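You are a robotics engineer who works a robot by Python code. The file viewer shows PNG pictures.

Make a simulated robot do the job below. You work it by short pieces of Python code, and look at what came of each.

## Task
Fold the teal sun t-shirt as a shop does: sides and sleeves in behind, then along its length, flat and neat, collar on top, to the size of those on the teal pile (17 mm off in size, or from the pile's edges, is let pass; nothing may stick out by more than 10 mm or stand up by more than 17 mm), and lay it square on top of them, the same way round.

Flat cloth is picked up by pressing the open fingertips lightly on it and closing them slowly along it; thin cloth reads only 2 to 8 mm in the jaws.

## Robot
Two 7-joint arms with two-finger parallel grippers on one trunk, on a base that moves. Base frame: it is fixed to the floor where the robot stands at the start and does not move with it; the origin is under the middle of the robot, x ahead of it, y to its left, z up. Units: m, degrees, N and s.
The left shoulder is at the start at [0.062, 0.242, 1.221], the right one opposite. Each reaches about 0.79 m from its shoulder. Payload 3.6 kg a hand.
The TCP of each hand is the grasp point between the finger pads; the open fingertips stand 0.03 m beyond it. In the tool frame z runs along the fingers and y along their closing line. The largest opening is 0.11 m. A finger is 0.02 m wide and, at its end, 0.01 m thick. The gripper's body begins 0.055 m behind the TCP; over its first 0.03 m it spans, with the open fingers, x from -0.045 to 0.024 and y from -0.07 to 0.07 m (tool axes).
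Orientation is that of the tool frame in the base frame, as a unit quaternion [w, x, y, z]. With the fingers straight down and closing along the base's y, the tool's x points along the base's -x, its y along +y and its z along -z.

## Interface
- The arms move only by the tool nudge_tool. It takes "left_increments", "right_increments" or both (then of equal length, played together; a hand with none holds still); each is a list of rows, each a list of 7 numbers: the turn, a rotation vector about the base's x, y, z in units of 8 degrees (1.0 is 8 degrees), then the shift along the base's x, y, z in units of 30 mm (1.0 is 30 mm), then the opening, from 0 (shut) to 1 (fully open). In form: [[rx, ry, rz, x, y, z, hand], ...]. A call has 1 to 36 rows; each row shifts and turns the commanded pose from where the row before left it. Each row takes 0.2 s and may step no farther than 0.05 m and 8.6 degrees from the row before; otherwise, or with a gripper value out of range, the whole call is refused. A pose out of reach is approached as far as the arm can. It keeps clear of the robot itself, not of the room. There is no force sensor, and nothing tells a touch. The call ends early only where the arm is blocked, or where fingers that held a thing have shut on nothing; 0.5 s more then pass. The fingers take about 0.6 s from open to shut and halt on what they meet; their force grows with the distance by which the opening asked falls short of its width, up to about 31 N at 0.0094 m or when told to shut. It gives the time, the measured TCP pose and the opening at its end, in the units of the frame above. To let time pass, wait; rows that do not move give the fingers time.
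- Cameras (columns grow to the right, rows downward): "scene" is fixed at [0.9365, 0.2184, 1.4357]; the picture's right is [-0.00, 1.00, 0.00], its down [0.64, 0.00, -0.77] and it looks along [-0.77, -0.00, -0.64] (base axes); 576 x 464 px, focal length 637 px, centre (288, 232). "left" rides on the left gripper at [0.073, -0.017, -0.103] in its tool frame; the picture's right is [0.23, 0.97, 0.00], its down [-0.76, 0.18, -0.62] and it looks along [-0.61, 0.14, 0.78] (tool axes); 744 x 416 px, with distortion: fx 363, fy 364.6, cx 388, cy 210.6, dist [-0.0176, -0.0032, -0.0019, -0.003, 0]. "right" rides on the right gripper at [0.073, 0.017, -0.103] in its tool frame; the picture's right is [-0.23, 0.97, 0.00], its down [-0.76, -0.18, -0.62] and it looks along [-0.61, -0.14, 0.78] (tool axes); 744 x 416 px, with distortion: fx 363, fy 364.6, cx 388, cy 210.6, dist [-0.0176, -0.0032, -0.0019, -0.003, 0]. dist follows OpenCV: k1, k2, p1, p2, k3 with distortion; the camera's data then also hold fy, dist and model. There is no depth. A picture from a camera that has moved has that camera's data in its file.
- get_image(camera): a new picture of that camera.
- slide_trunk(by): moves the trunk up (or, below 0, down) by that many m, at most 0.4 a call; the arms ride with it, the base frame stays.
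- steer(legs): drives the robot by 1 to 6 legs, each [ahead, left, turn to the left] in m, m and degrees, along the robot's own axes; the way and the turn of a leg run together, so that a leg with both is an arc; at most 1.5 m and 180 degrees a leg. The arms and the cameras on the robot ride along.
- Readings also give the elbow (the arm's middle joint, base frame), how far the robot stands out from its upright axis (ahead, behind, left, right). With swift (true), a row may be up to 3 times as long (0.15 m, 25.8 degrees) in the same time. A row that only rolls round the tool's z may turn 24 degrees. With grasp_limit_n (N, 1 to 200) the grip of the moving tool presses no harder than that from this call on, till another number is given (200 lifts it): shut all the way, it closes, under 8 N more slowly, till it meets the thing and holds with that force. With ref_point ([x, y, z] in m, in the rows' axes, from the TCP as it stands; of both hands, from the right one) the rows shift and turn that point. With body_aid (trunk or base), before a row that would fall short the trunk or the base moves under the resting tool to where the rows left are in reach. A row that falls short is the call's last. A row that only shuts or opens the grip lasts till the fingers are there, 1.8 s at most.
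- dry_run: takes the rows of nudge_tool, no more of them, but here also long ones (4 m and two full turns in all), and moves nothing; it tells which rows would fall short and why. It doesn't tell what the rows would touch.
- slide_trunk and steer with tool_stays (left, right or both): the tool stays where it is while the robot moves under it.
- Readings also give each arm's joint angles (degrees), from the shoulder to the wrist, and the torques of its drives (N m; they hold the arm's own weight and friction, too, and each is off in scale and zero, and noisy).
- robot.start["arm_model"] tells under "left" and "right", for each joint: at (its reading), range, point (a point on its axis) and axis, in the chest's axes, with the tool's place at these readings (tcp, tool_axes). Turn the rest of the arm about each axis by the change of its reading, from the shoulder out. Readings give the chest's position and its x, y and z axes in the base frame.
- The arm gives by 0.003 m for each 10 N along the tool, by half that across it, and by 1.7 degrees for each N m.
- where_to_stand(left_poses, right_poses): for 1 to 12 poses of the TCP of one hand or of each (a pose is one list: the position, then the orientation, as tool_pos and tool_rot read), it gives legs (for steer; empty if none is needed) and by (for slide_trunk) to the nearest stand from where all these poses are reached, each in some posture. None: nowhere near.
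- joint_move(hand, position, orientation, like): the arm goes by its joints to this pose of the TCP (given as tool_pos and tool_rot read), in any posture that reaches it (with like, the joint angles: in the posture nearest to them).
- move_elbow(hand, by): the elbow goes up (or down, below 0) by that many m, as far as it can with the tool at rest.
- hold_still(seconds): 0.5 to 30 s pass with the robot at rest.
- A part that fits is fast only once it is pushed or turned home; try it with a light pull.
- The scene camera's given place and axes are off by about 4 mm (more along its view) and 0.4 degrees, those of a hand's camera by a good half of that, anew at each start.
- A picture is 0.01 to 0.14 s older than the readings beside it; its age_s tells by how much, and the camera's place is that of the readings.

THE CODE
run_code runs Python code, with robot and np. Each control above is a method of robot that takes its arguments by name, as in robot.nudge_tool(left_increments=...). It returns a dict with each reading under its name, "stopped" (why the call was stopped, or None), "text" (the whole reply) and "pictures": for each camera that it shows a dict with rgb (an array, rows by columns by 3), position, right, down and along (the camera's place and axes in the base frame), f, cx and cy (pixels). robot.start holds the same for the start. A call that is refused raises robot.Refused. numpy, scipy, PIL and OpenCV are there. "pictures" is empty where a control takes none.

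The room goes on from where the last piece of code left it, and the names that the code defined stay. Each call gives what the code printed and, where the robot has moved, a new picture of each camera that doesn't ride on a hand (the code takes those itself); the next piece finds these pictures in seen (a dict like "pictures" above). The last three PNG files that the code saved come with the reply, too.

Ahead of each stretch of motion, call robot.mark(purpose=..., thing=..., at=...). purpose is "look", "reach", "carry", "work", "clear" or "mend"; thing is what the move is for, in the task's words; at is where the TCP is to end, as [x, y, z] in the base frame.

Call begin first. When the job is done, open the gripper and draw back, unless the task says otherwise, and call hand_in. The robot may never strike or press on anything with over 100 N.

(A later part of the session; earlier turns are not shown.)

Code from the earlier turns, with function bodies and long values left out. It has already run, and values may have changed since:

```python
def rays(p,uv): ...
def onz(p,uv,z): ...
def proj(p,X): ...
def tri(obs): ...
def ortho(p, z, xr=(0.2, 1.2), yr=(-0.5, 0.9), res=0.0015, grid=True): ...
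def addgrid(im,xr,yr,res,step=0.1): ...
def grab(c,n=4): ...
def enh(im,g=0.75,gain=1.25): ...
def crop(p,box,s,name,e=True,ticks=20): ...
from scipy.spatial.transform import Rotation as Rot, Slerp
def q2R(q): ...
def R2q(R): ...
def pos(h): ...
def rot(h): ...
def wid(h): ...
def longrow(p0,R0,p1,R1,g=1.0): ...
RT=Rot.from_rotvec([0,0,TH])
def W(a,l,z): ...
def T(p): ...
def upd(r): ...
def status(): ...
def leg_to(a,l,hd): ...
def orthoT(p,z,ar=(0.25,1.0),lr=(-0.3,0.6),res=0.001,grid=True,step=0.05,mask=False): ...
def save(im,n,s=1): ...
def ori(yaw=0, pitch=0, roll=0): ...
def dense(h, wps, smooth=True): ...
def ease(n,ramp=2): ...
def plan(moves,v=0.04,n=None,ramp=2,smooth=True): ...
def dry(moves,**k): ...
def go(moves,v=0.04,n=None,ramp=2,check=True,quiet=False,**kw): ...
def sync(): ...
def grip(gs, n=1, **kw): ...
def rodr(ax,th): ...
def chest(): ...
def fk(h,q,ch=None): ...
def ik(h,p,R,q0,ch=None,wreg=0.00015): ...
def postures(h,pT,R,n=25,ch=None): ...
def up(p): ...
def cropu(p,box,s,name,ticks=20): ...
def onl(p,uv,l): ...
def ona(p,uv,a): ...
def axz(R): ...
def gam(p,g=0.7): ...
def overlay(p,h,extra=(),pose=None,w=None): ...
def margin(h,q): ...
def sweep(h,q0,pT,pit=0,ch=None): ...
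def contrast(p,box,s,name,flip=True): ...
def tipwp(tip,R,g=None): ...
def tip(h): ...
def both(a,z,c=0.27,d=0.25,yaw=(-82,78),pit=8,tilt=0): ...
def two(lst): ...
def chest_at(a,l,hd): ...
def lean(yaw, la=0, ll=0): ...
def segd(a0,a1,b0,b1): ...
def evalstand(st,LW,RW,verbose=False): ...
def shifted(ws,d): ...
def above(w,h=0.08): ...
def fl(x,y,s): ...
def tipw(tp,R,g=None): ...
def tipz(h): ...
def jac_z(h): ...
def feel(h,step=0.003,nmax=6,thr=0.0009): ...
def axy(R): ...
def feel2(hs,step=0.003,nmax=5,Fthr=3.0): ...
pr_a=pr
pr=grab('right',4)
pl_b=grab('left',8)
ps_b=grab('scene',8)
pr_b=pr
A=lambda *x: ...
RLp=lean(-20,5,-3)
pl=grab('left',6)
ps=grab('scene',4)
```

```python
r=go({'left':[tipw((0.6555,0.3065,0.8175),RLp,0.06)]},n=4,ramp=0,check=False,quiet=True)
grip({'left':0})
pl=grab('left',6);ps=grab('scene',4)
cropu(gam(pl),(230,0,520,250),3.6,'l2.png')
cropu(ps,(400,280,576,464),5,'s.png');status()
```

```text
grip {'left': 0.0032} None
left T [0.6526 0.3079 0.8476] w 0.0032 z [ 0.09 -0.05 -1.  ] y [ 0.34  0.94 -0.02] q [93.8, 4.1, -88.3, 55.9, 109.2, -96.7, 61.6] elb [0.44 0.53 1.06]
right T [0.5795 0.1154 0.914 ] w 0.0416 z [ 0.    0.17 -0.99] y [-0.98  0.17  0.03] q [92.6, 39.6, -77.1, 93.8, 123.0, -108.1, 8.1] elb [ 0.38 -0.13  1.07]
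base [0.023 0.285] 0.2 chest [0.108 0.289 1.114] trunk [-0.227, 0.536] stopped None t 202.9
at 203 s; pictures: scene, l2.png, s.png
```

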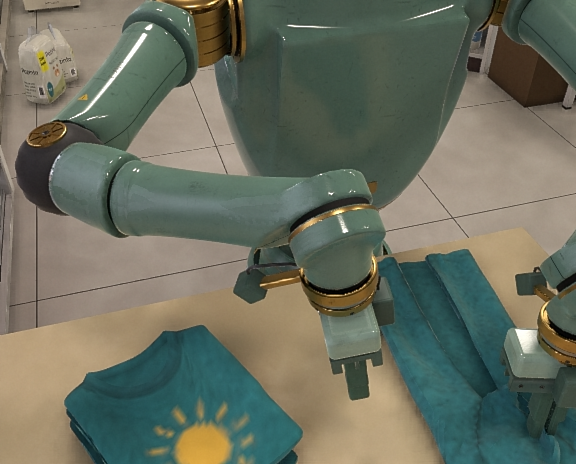

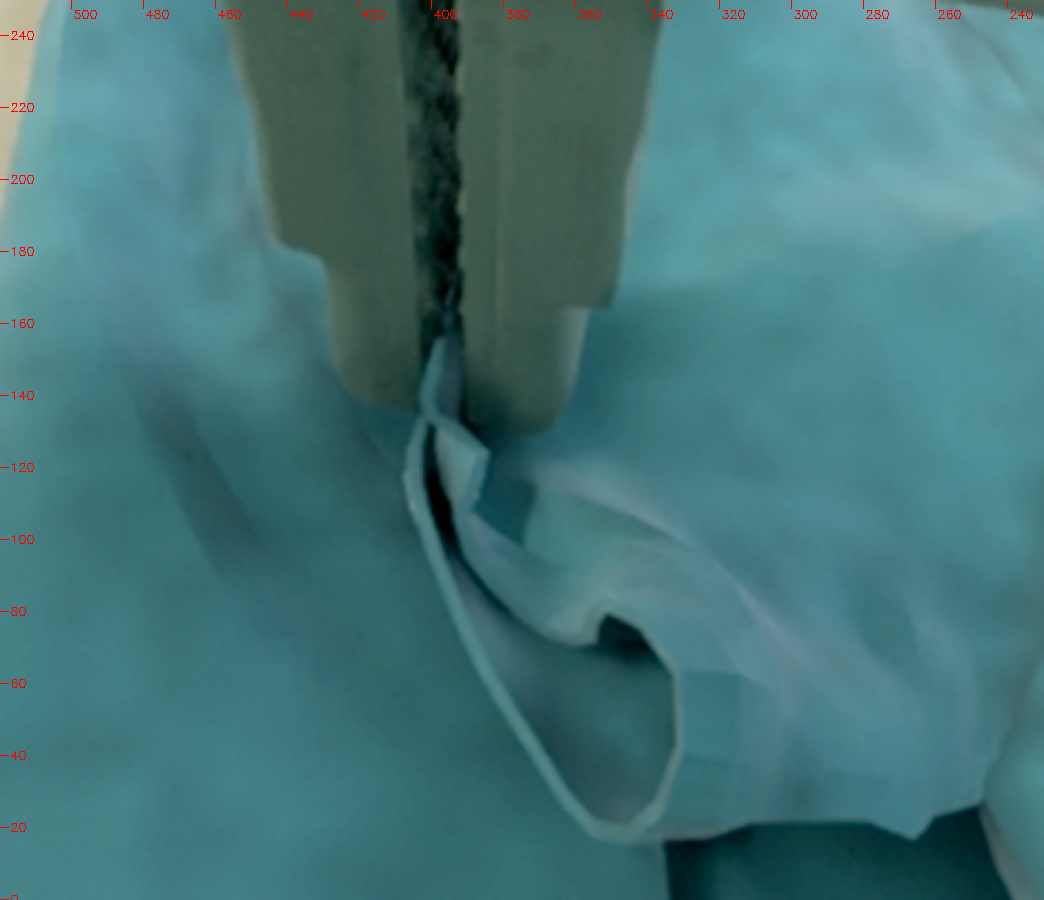

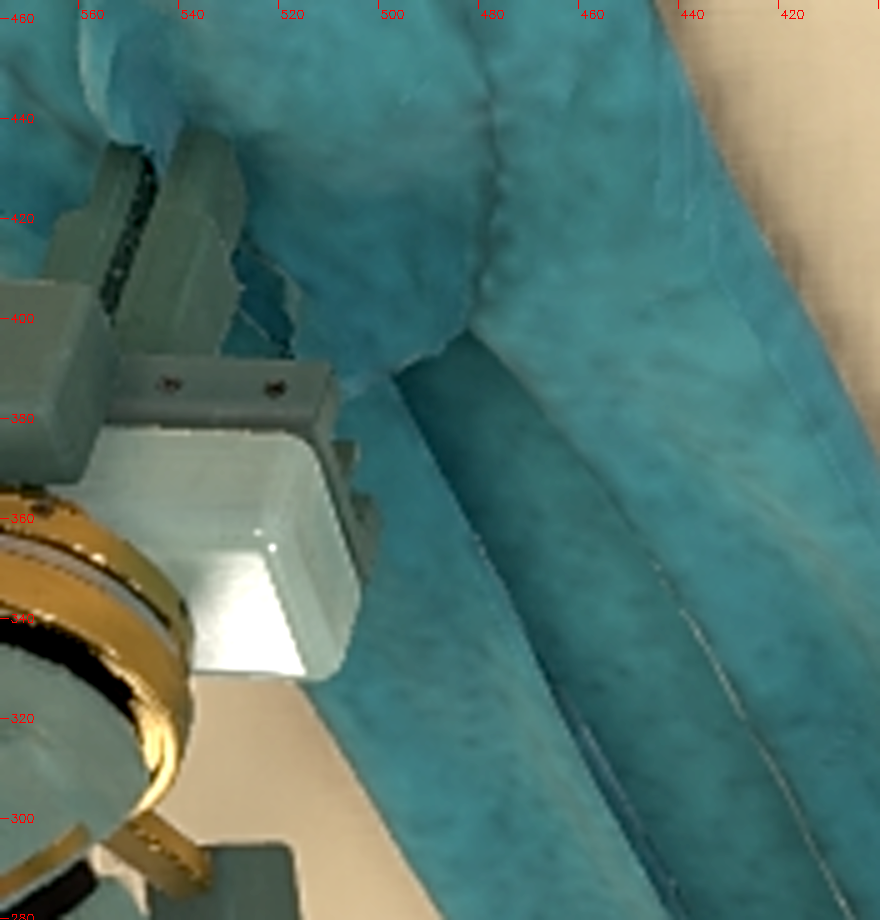

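```python
RLq=lean(-48,-3,-24)
robot.mark(purpose='mend',thing='teal sun t-shirt, right sleeve',at=W(0.673,0.320,0.849).tolist())
r=go({'left':[tipw((0.664,0.307,0.822),lean(-34,1,-13),0),tipw((0.672,0.308,0.822),RLq,0)]},v=0.03)
pl=grab('left',6);ps=grab('scene',4);pr=grab('right',4)
save(up(gam(pl)),'l.png',1.5)
save(up(pr),'r.png',1.5)
cropu(ps,(400,280,576,464),5,'s.png')
```

```text
dry 9 rows: every row is in reach
left err mm [ 0.1 -0.1  0.9] deg 0.1
left T [0.6735 0.3201 0.8503] w 0.003 z [-0.05 -0.41 -0.91] y [ 0.74  0.6  -0.31] q [87.4, 6.7, -72.1, 44.2, 117.8, -94.0, 12.9] elb [0.43 0.54 1.04]
right T [0.5795 0.1154 0.914 ] w 0.0416 z [ 0.    0.17 -0.99] y [-0.98  0.17  0.03] q [92.6, 39.6, -77.1, 93.8, 123.0, -108.1, 8.1] elb [ 0.38 -0.13  1.07]
base [0.023 0.285] 0.2 chest [0.108 0.289 1.114] trunk [-0.227, 0.536] stopped None t 205.2
at 205 s; pictures: scene, l.png, r.png, s.png
```

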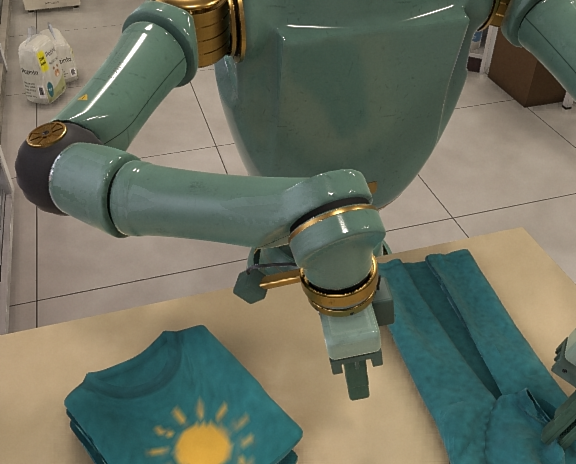

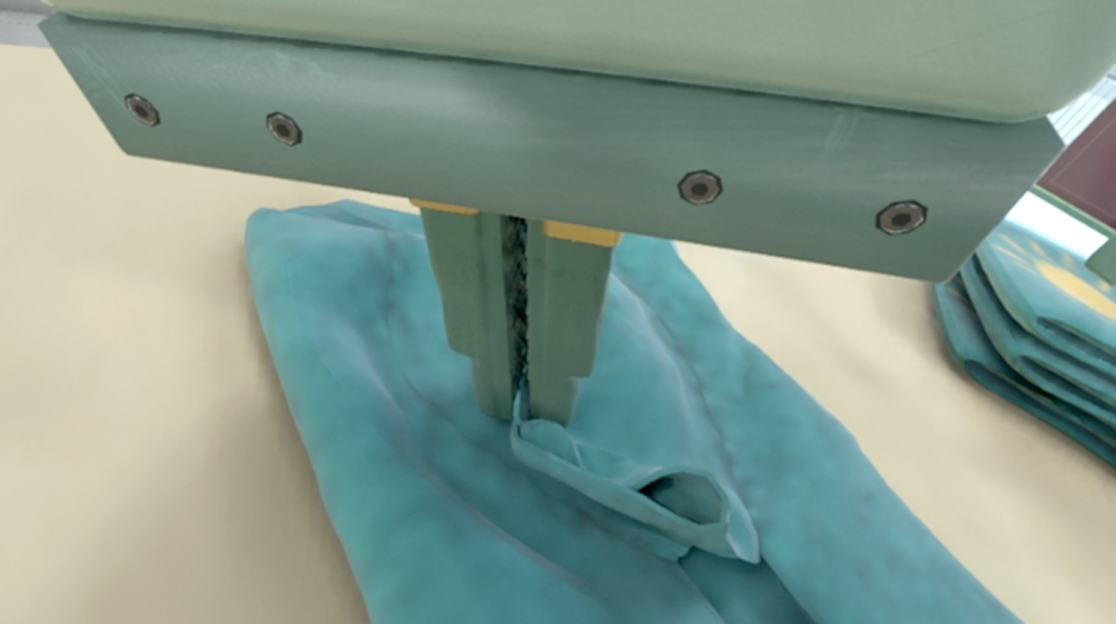

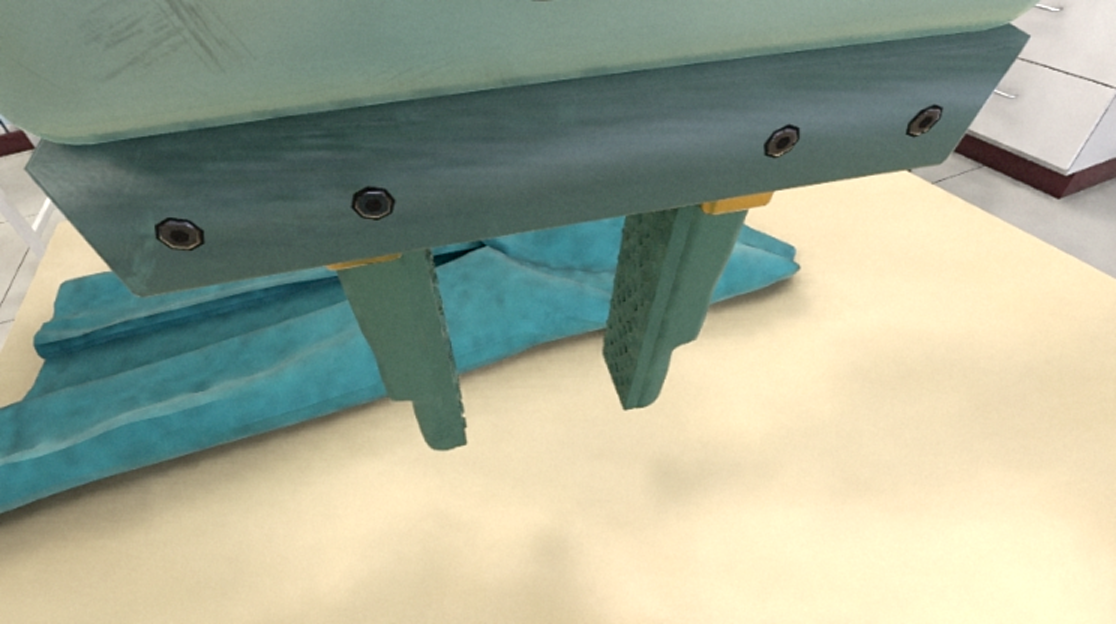

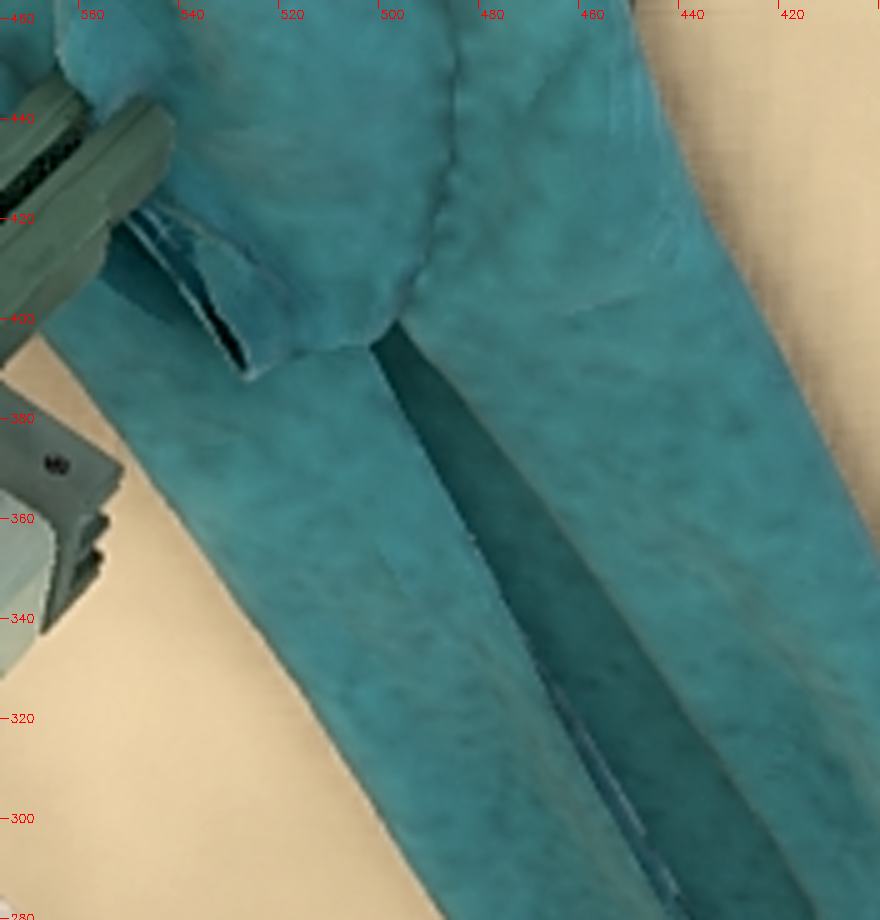

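```python
ps=grab('scene',8)
o1=orthoT(ps_b,0.808,(0.32,0.72),(0.16,0.44),0.0005,step=0.02);o2=orthoT(ps,0.808,(0.32,0.72),(0.16,0.44),0.0005,step=0.02)
save(np.hstack([o1,o2]),'o.png')
o1=orthoT(pr_b,0.806,(0.34,0.80),(0.14,0.34),0.0005,step=0.02);o2=orthoT(pr,0.806,(0.34,0.80),(0.14,0.34),0.0005,step=0.02)
save(np.hstack([o1,o2]),'o2.png')
cropu(gam(pl),(230,0,520,250),3.6,'l2.png')
```

```text
at 205 s; pictures: o.png, o2.png, l2.png
```

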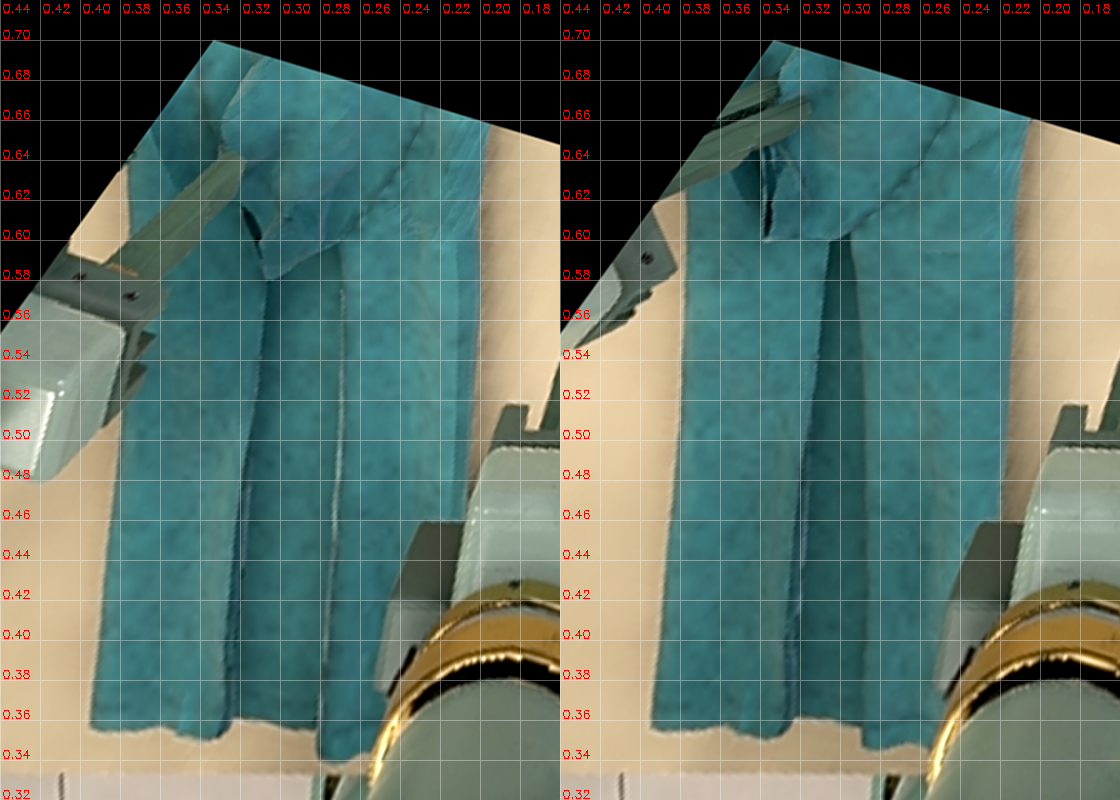

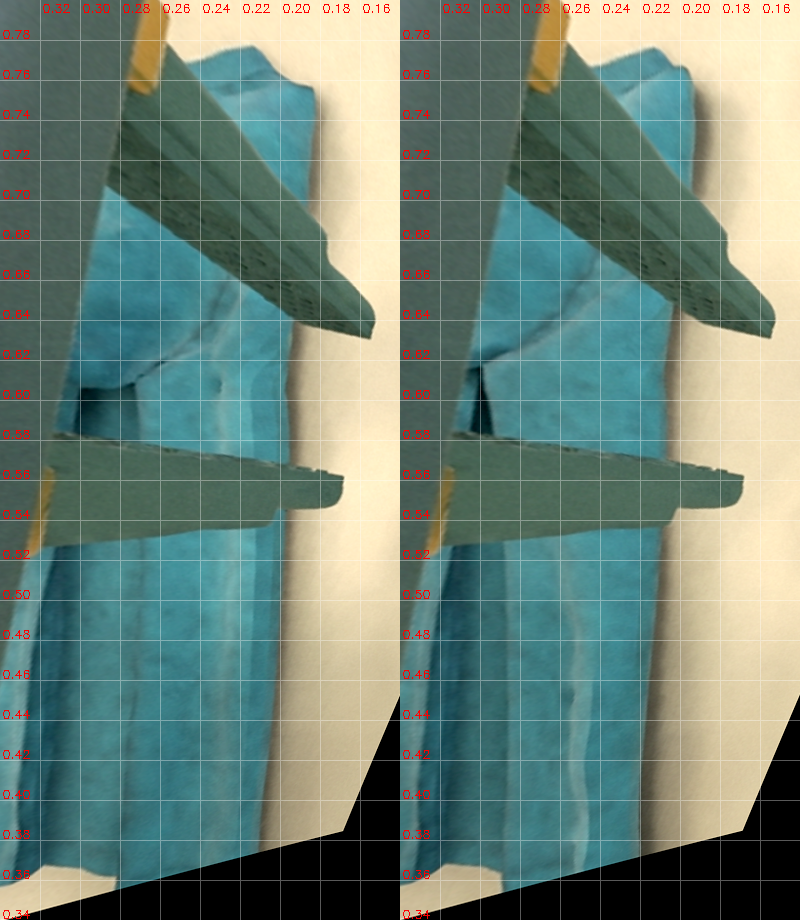

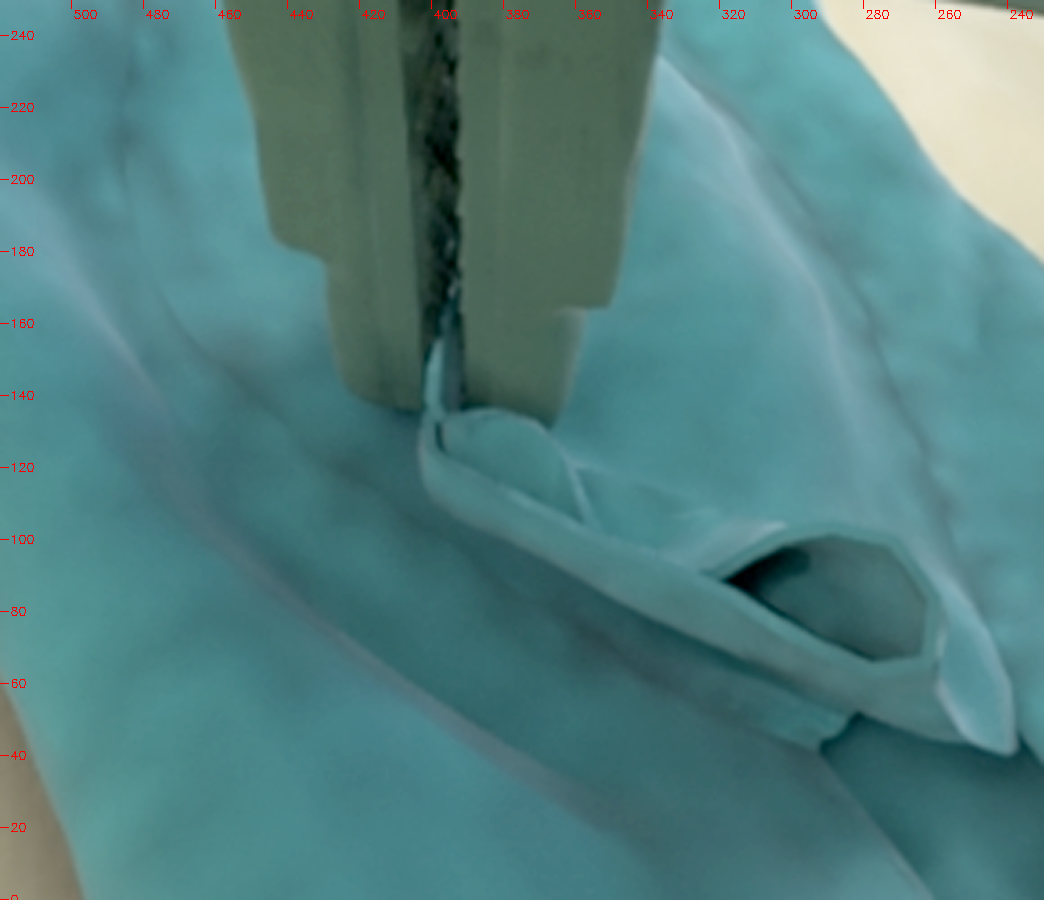

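```python
robot.mark(purpose='mend',thing='teal sun t-shirt, right sleeve',at=W(0.676,0.298,0.849).tolist())
r=go({'left':[tipw((0.675,0.286,0.8215),RLq,0)]},n=4,ramp=0)
pl=grab('left',6);ps=grab('scene',6);pr=grab('right',4)
save(up(gam(pl)),'l.png',1.5)
o1=orthoT(ps_b,0.808,(0.32,0.72),(0.16,0.44),0.0005,step=0.02);o2=orthoT(ps,0.808,(0.32,0.72),(0.16,0.44),0.0005,step=0.02)
save(np.hstack([o1,o2]),'o.png')
o1=orthoT(pr_b,0.806,(0.34,0.80),(0.14,0.34),0.0005,step=0.02);o2=orthoT(pr,0.806,(0.34,0.80),(0.14,0.34),0.0005,step=0.02)
save(np.hstack([o1,o2]),'o2.png')
```

```text
dry 4 rows: every row is in reach
left err mm [-0.3  0.3  0.9] deg 0.2
left T [0.6762 0.2985 0.8498] w 0.003 z [-0.05 -0.41 -0.91] y [ 0.74  0.6  -0.3 ] q [88.1, 2.0, -71.8, 38.4, 116.9, -93.5, 11.6] elb [0.43 0.51 1.04]
right T [0.5796 0.1155 0.914 ] w 0.0416 z [ 0.    0.17 -0.99] y [-0.98  0.17  0.03] q [92.6, 39.5, -77.1, 93.8, 123.0, -108.1, 8.1] elb [ 0.38 -0.13  1.07]
base [0.023 0.285] 0.2 chest [0.108 0.289 1.114] trunk [-0.227, 0.536] stopped None t 206.7
at 209 s; pictures: scene, l.png, o.png, o2.png
```

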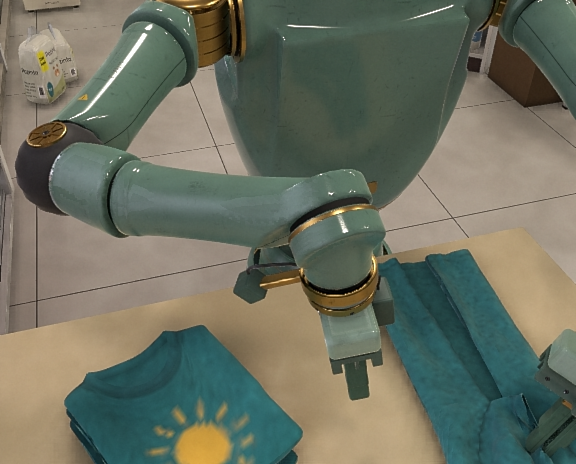

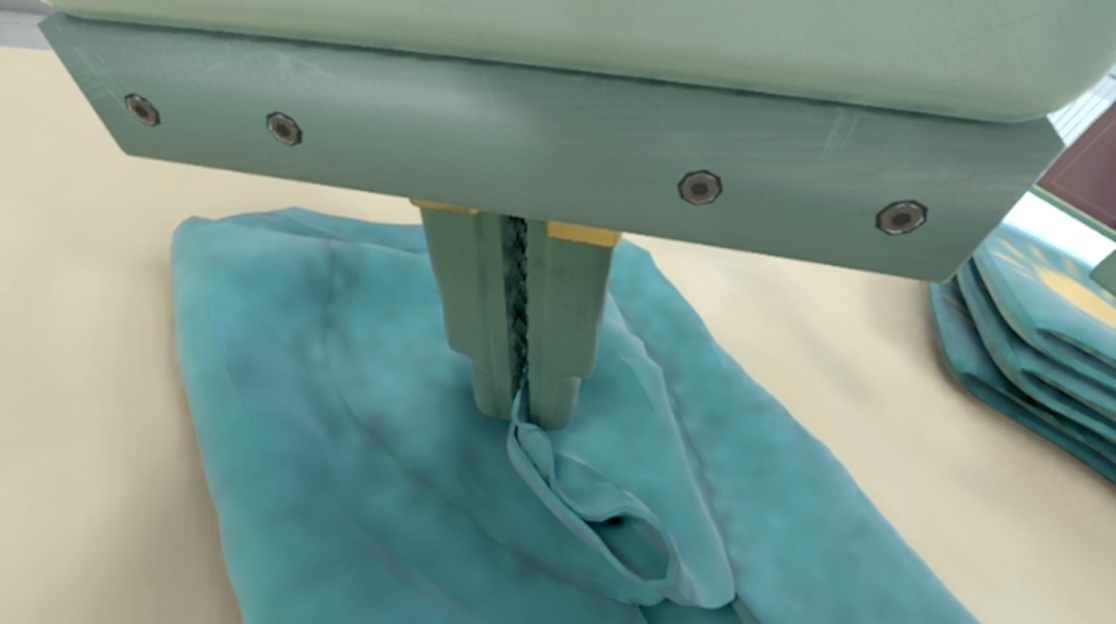

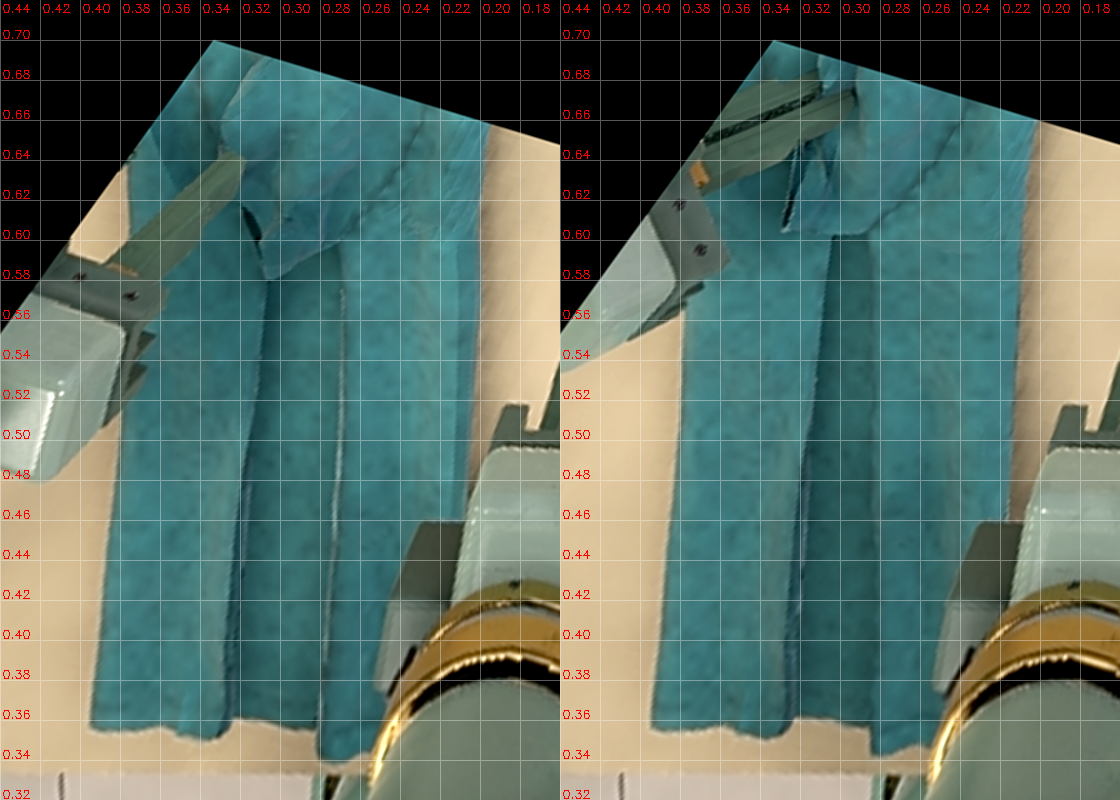

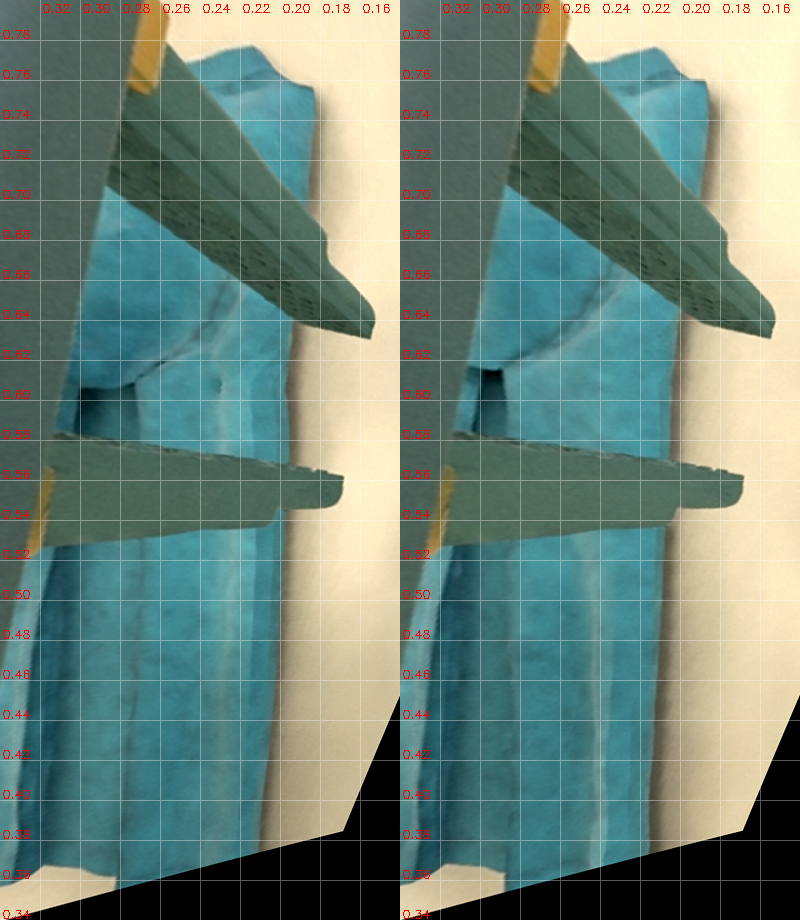

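```python
robot.mark(purpose='clear',thing='teal sun t-shirt',at=W(0.64,0.36,0.93).tolist())
t0=np.array((0.677,0.296,0.8225))
r=go({'left':[tipw(t0,RLq,0)]},n=2,ramp=0,check=False,quiet=True)
r=go({'left':[tipw(t0+[0.005,0.005,0.005],RLq,0.17)]},n=3,ramp=0,check=False,quiet=True)
r=go({'left':[tipw(t0+[0.005,0.005,0.005]-0.03*axz(RLq),RLq,0.22),tipw((0.655,0.35,0.895),lean(-65,0,-15),0.36)]},v=0.03)
pl=grab('left',6);ps=grab('scene',6);pr=grab('right',4)
save(up(gam(pl)),'l.png',1.5)
cropu(ps,(400,280,576,464),5,'s.png')
o1=orthoT(ps_b,0.808,(0.32,0.72),(0.16,0.44),0.0005,step=0.02);o2=orthoT(ps,0.808,(0.32,0.72),(0.16,0.44),0.0005,step=0.02)
save(np.hstack([o1,o2]),'o.png')
```

```text
dry 7 rows: every row is in reach
left err mm [-0.3  0.3  1.3] deg 0.1
left T [0.6547 0.3581 0.9253] w 0.0398 z [-0.   -0.26 -0.97] y [ 0.91  0.41 -0.11] q [93.4, 15.5, -71.9, 63.1, 119.8, -107.7, 14.8] elb [0.43 0.59 1.07]
right T [0.5795 0.1154 0.9139] w 0.0416 z [ 0.    0.17 -0.99] y [-0.98  0.17  0.03] q [92.6, 39.6, -77.1, 93.8, 123.0, -108.1, 8.1] elb [ 0.38 -0.13  1.07]
base [0.023 0.285] 0.2 chest [0.108 0.289 1.114] trunk [-0.227, 0.536] stopped None t 213.0
at 213 s; pictures: scene, l.png, s.png, o.png
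```

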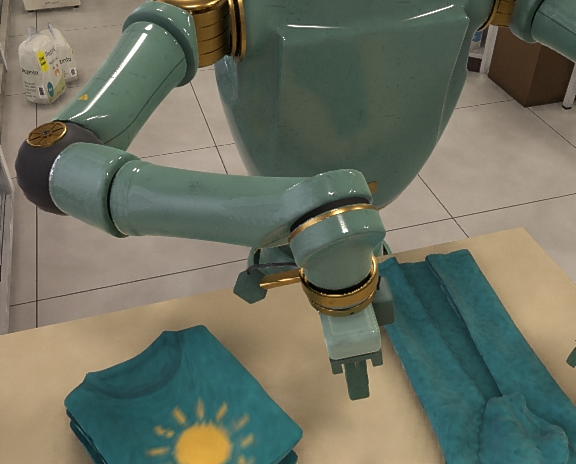

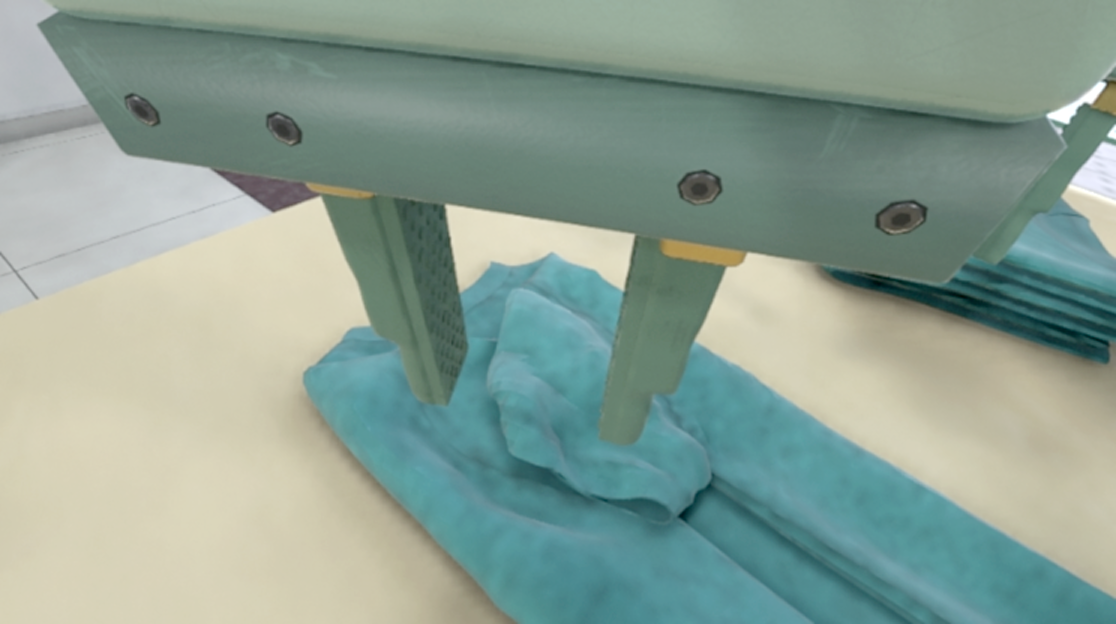

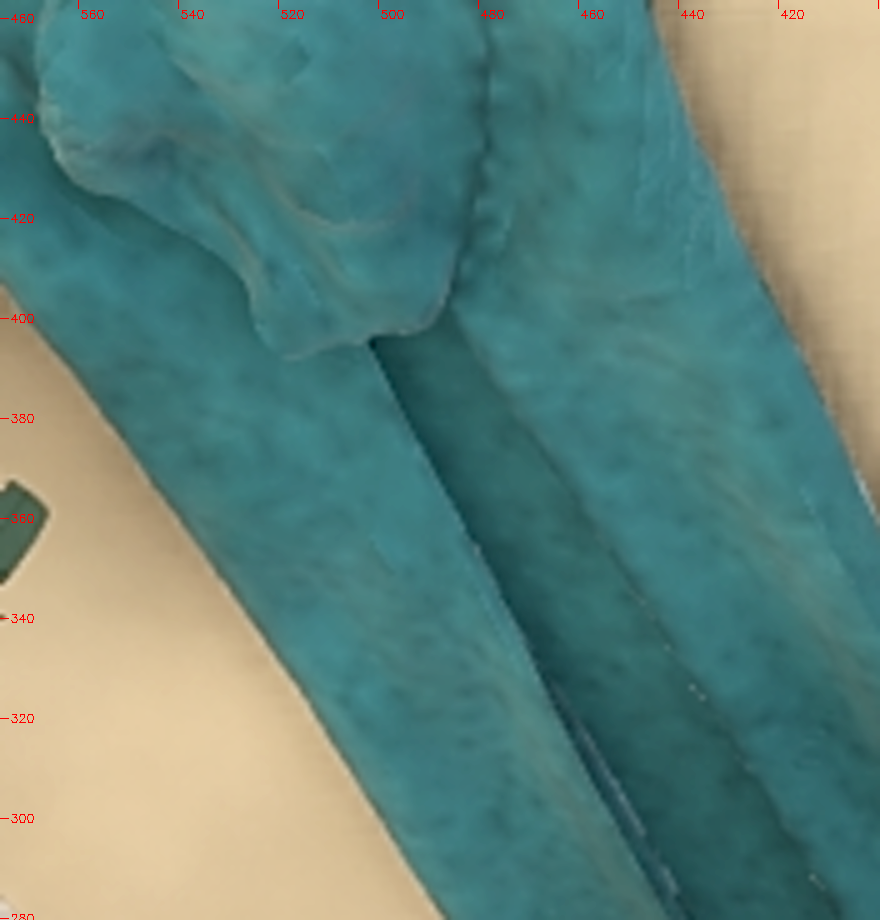

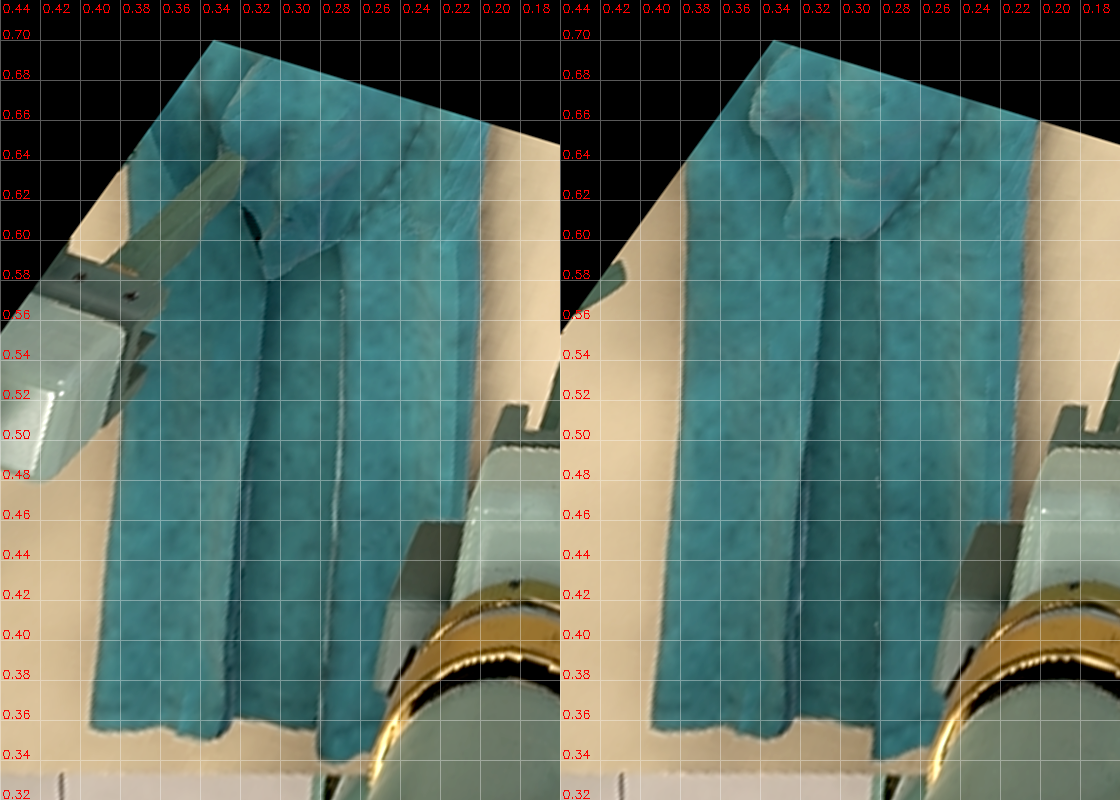

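```python
pl_c=grab('left',8);ps_c=grab('scene',8);pr_c=grab('right',8)
contrast(pl_c,(230,20,560,270),3.3,'l.png')
contrast(pr_c,(180,170,500,300),3.3,'r.png')
contrast(ps_c,(420,360,576,464),6,'s.png')
```

```text
at 213 s; pictures: l.png, r.png, s.png
```

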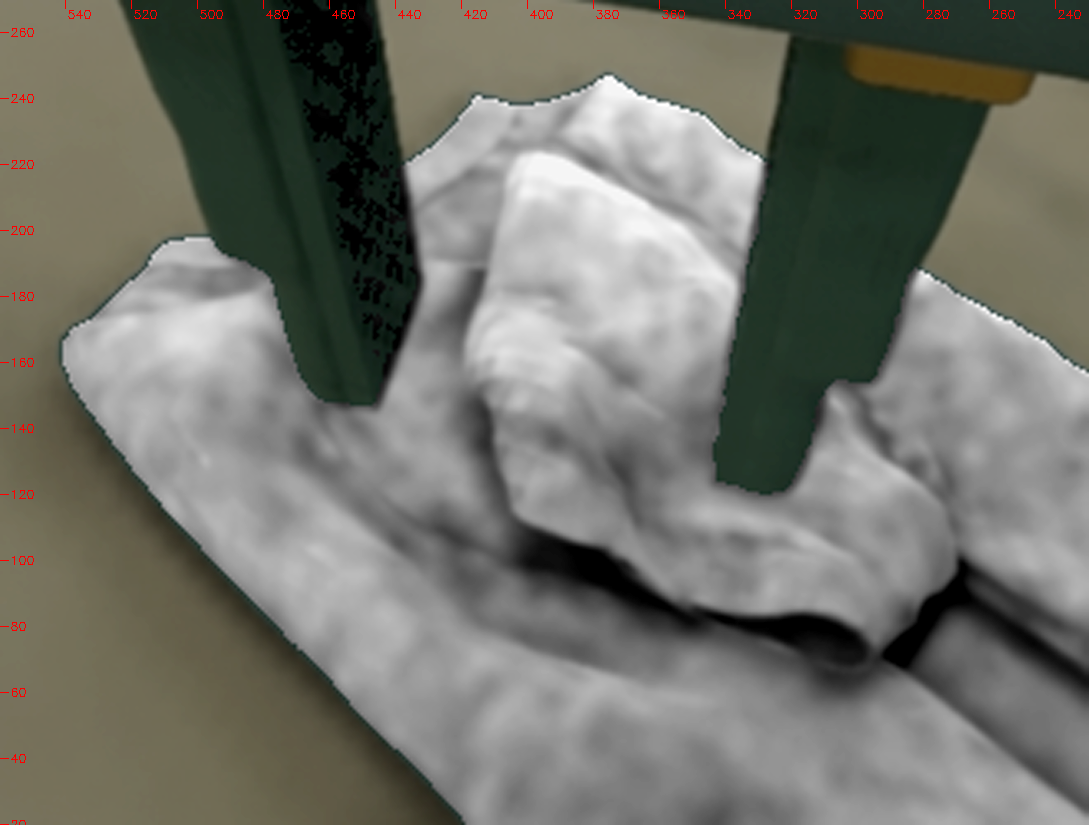

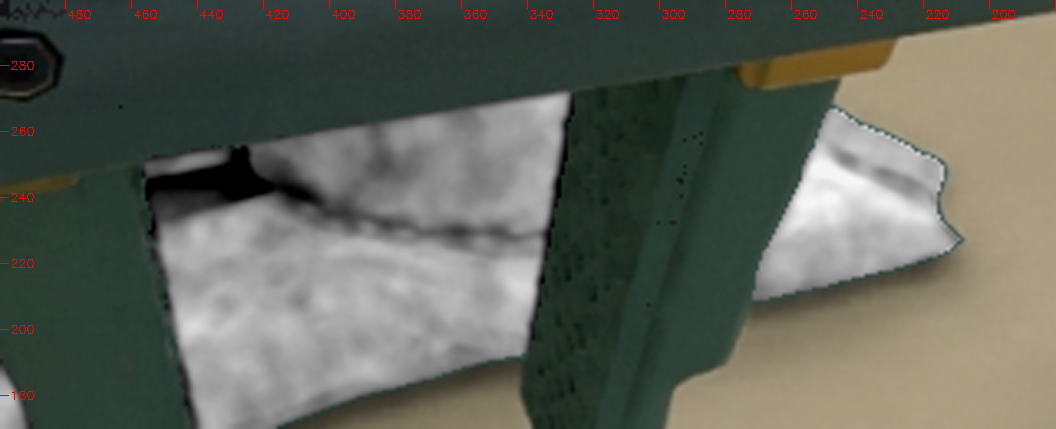

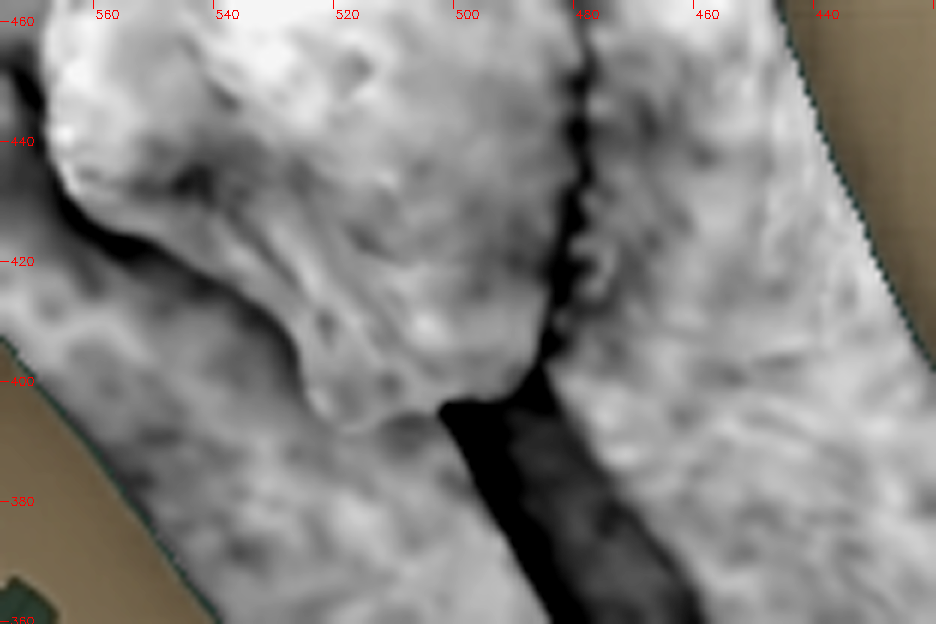

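```python
def shiftcam(p,d):
    q=dict(p);q['position']=np.array(p['position'])+W(*d)-W(0,0,0);return q
psl=shiftcam(ps_c,(0,-0.009,0.002))
for nm,obs in [('armpit',[(pl_c,A(270,100)),(psl,A(485,402))]),('ucorner',[(pl_c,A(298,75)),(psl,A(518,393))]),('tip',[(pl_c,A(403,112)),(psl,A(562,430))]),('cross',[(pl_c,A(291,71)),(psl,A(501,395))]),
  ('cap',[(pl_c,A(400,223)),(shiftcam(pr_a,(0,-0.004,0.002)),A(372,192))]),('neckR',[(pl_c,A(415,241)),(shiftcam(pr_c,(0,-0.004,0.002)),A(214,251))]),('cornR',[(pl_c,A(376,247)),(shiftcam(pr_c,(0,-0.004,0.002)),A(209,228))]),('neckL',[(pl_c,A(510,197)),(pl_b,A(418,236))])]:
    X,e=tri(obs);print(nm,T(X).round(4),e)
save(orthoT(pl_c,0.808,(0.56,0.80),(0.16,0.40),0.00025,step=0.02),'o.png')
```

```text
armpit [0.6057 0.2672 0.8181] [array([3.3, 0.4]), array([-1.3, -1.5])]
ucorner [0.6117 0.3041 0.828 ] [array([3.3, 0.5]), array([-1.2, -1.3])]
tip [0.6697 0.3245 0.8269] [array([-1. , -0.1]), array([0.5, 0.3])]
cross [0.6045 0.292  0.8154] [array([-2.2, -0.3]), array([0.8, 0.9])]
cap [0.7307 0.2455 0.8298] [array([-0.8, -3.6]), array([-0.9,  3.5])]
neckR [0.7758 0.2084 0.8089] [array([-0. , -0.2]), array([-0.2,  0.1])]
cornR [0.7519 0.1783 0.8149] [array([-0.2, -0.5]), array([-0.6,  0.4])]
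neckL [0.7866 0.3109 0.8068] [array([-0.3, -1.5]), array([-0.4,  1.6])]
at 213 s; pictures: o.png
```

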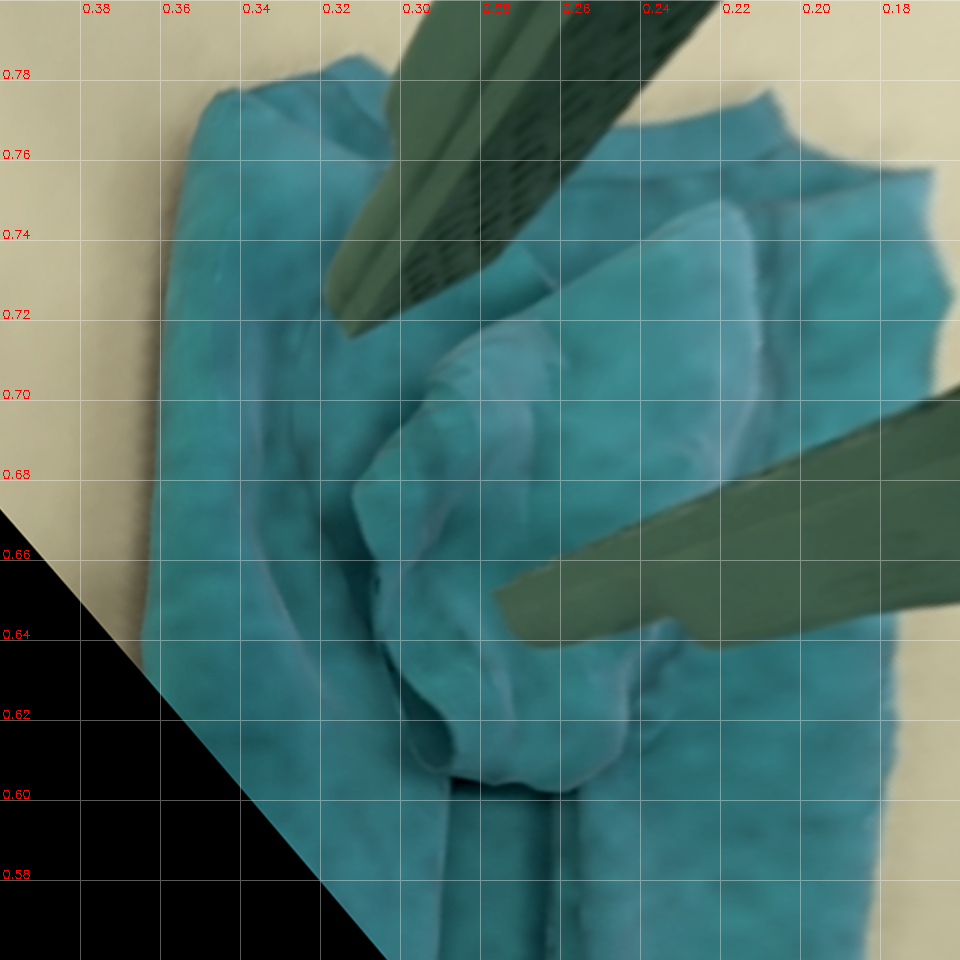

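```python
AX=-4.7
def pair(c,z,la,hw=0.062,ax=AX,ll=8,g=None,dl=0.005,dz=-0.003):
    # c: centre between the tips (left-hand frame); returns left, right waypoints
    t=np.radians(ax);n=np.array([-np.sin(t),np.cos(t)]);Rz=RT*Rot.from_euler('z',ax,degrees=True)*RT.inv()
    L=tipw((*(np.array(c)+hw*n),z),Rz*lean(-90,la,-ll),g)
    R=tipw((*(np.array(c)-hw*n+[0,dl]),z+dz),Rz*lean(90,la,ll),g)
    return L,R
def both(ws): return {'left':[w[0] for w in ws],'right':[w[1] for w in ws]}
u=np.array([np.cos(np.radians(AX)),np.sin(np.radians(AX))]);H0=np.array([0.356,0.2945])
ws=[pair(H0+0.008*u,0.85,5,g=0.38),pair(H0+0.008*u,0.805,5),pair(H0+0.02*u,0.805,5,g=0),pair(H0+0.02*u,0.90,5),pair(H0+0.04*u,0.97,0),pair(H0+0.12*u,0.99,-5),pair(H0+0.22*u,0.92,-10),pair(H0+0.29*u,0.83,-10),pair(H0+0.31*u,0.803,-4)]
for k in (1,3,6,8,9):
    dry(both(ws[:k]),v=0.049)
print(evalstand((0.023,0.285,0.2),[w[0] for w in ws],[w[1] for w in ws],True))
```

```text
dry 8 rows: every row is in reach
dry 14 rows: every row is in reach
dry 22 rows: every row is in reach
dry 30 rows: every row is in reach
dry 31 rows: every row is in reach
left [  91.   32.  -89.  138.  106. -105.   43.] 0.0 [[0.4, 0.67, 1.05], [0.35, 0.39, 1.07]]
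right [  90.   28.  -90.  138.  105. -108.   60.] 0.0 [[0.41, -0.07, 1.05], [0.34, 0.21, 1.06]]
left [  84.   33.  -92.  135.   96. -103.   40.] 0.0 [[0.39, 0.67, 1.02], [0.35, 0.39, 1.02]]
right [  83.   28.  -93.  136.   95. -107.   56.] 0.0 [[0.4, -0.07, 1.01], [0.34, 0.21, 1.02]]
left [  84.   33.  -91.  133.   97. -103.   38.] 0.0 [[0.39, 0.68, 1.02], [0.36, 0.39, 1.02]]
right [  83.   29.  -92.  134.   96. -106.   53.] 0.0 [[0.4, -0.08, 1.01], [0.35, 0.21, 1.02]]
left [ 100.   32.  -86.  136.  117. -105.   42.] 0.0 [[0.41, 0.67, 1.1], [0.36, 0.39, 1.12]]
right [  99.   28.  -86.  137.  116. -107.   58.] 0.0 [[0.42, -0.07, 1.1], [0.35, 0.21, 1.11]]
left [ 109.   32.  -80.  126.  137. -108.   36.] 0.0 [[0.4, 0.67, 1.15], [0.4, 0.38, 1.19]]
right [ 108.   30.  -79.  129.  135. -109.   50.] 0.0 [[0.41, -0.08, 1.14], [0.39, 0.2, 1.18]]
left [ 109.   27.  -80.  103.  145. -116.   23.] 0.0 [[0.42, 0.65, 1.15], [0.5, 0.38, 1.21]]
right [ 107.   29.  -77.  108.  143. -117.   36.] 0.0 [[0.41, -0.08, 1.14], [0.49, 0.2, 1.2]]
left [ 100.   15.  -80.   71.  138. -120.    4.] 0.0 [[0.43, 0.58, 1.1], [0.62, 0.37, 1.13]]
right [  97.   21.  -77.   80.  136. -120.   15.] 0.0 [[0.43, -0.04, 1.09], [0.61, 0.19, 1.13]]
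left [  94.   -2.  -82.   32.  127. -112.  -25.] 0.0 [[0.43, 0.49, 1.07], [0.69, 0.36, 1.04]]
right [  90.   10.  -76.   50.  122. -113.   -9.] 0.0 [[0.43, 0.02, 1.05], [0.68, 0.18, 1.04]]
left [  92.   -2.  -84.   31.  119. -101.  -31.] 0.0 [[0.43, 0.49, 1.06], [0.69, 0.36, 1.02]]
right [  88.   10.  -77.   50.  113. -104.  -15.] 0.0 [[0.43, 0.02, 1.03], [0.67, 0.18, 1.02]]
(np.float64(0.0), np.float64(0.127), 6)
at 213 s; pictures: scene
```

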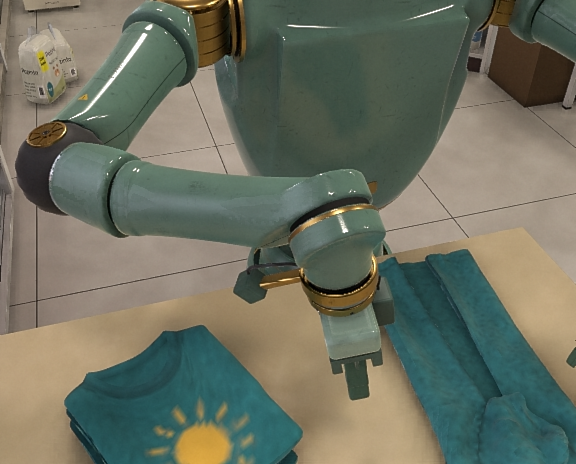

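```python
w0=pair(H0+0.008*u,0.845,5,g=0.38)
robot.mark(purpose='reach',thing='teal sun t-shirt, hem',at=W(*w0[0][0]).tolist())
mv={'left':[tipw((0.50,0.365,0.89),lean(-82,3,-11),0.38),w0[0]],'right':[tipw((0.46,0.19,0.885),lean(83,3,9),0.38),w0[1]]}
r=go(mv,v=0.045)
pl=grab('left',6);ps=grab('scene',6);pr=grab('right',6)
save(up(gam(pl)),'l.png',1.5);save(up(pr),'r.png',1.5)
o1=orthoT(pl,0.808,(0.30,0.46),(0.18,0.42),0.0004,step=0.02);o2=orthoT(pr,0.805,(0.30,0.46),(0.18,0.42),0.0004,step=0.02)
save(np.vstack([o1,o2]),'o.png',1.3)
```

```text
dry 9 rows: every row is in reach
left err mm [-0.9  0.1  0.8] deg 0.1
right err mm [-1.1 -0.2 -0.5] deg 0.3
left T [0.3659 0.3601 0.8754] w 0.0398 z [ 0.08 -0.15 -0.99] y [ 0.99 -0.07  0.09] q [88.3, 32.1, -87.4, 138.0, 105.9, -107.6, 44.3] elb [0.4  0.67 1.04]
right T [0.3549 0.2329 0.8711] w 0.0416 z [ 0.1   0.13 -0.99] y [-0.99  0.09 -0.09] q [93.2, 27.6, -93.8, 138.6, 102.8, -104.2, 58.9] elb [ 0.41 -0.07  1.06]
base [0.023 0.285] 0.2 chest [0.108 0.289 1.114] trunk [-0.227, 0.536] stopped None t 215.2
at 215 s; pictures: scene, l.png, r.png, o.png
```

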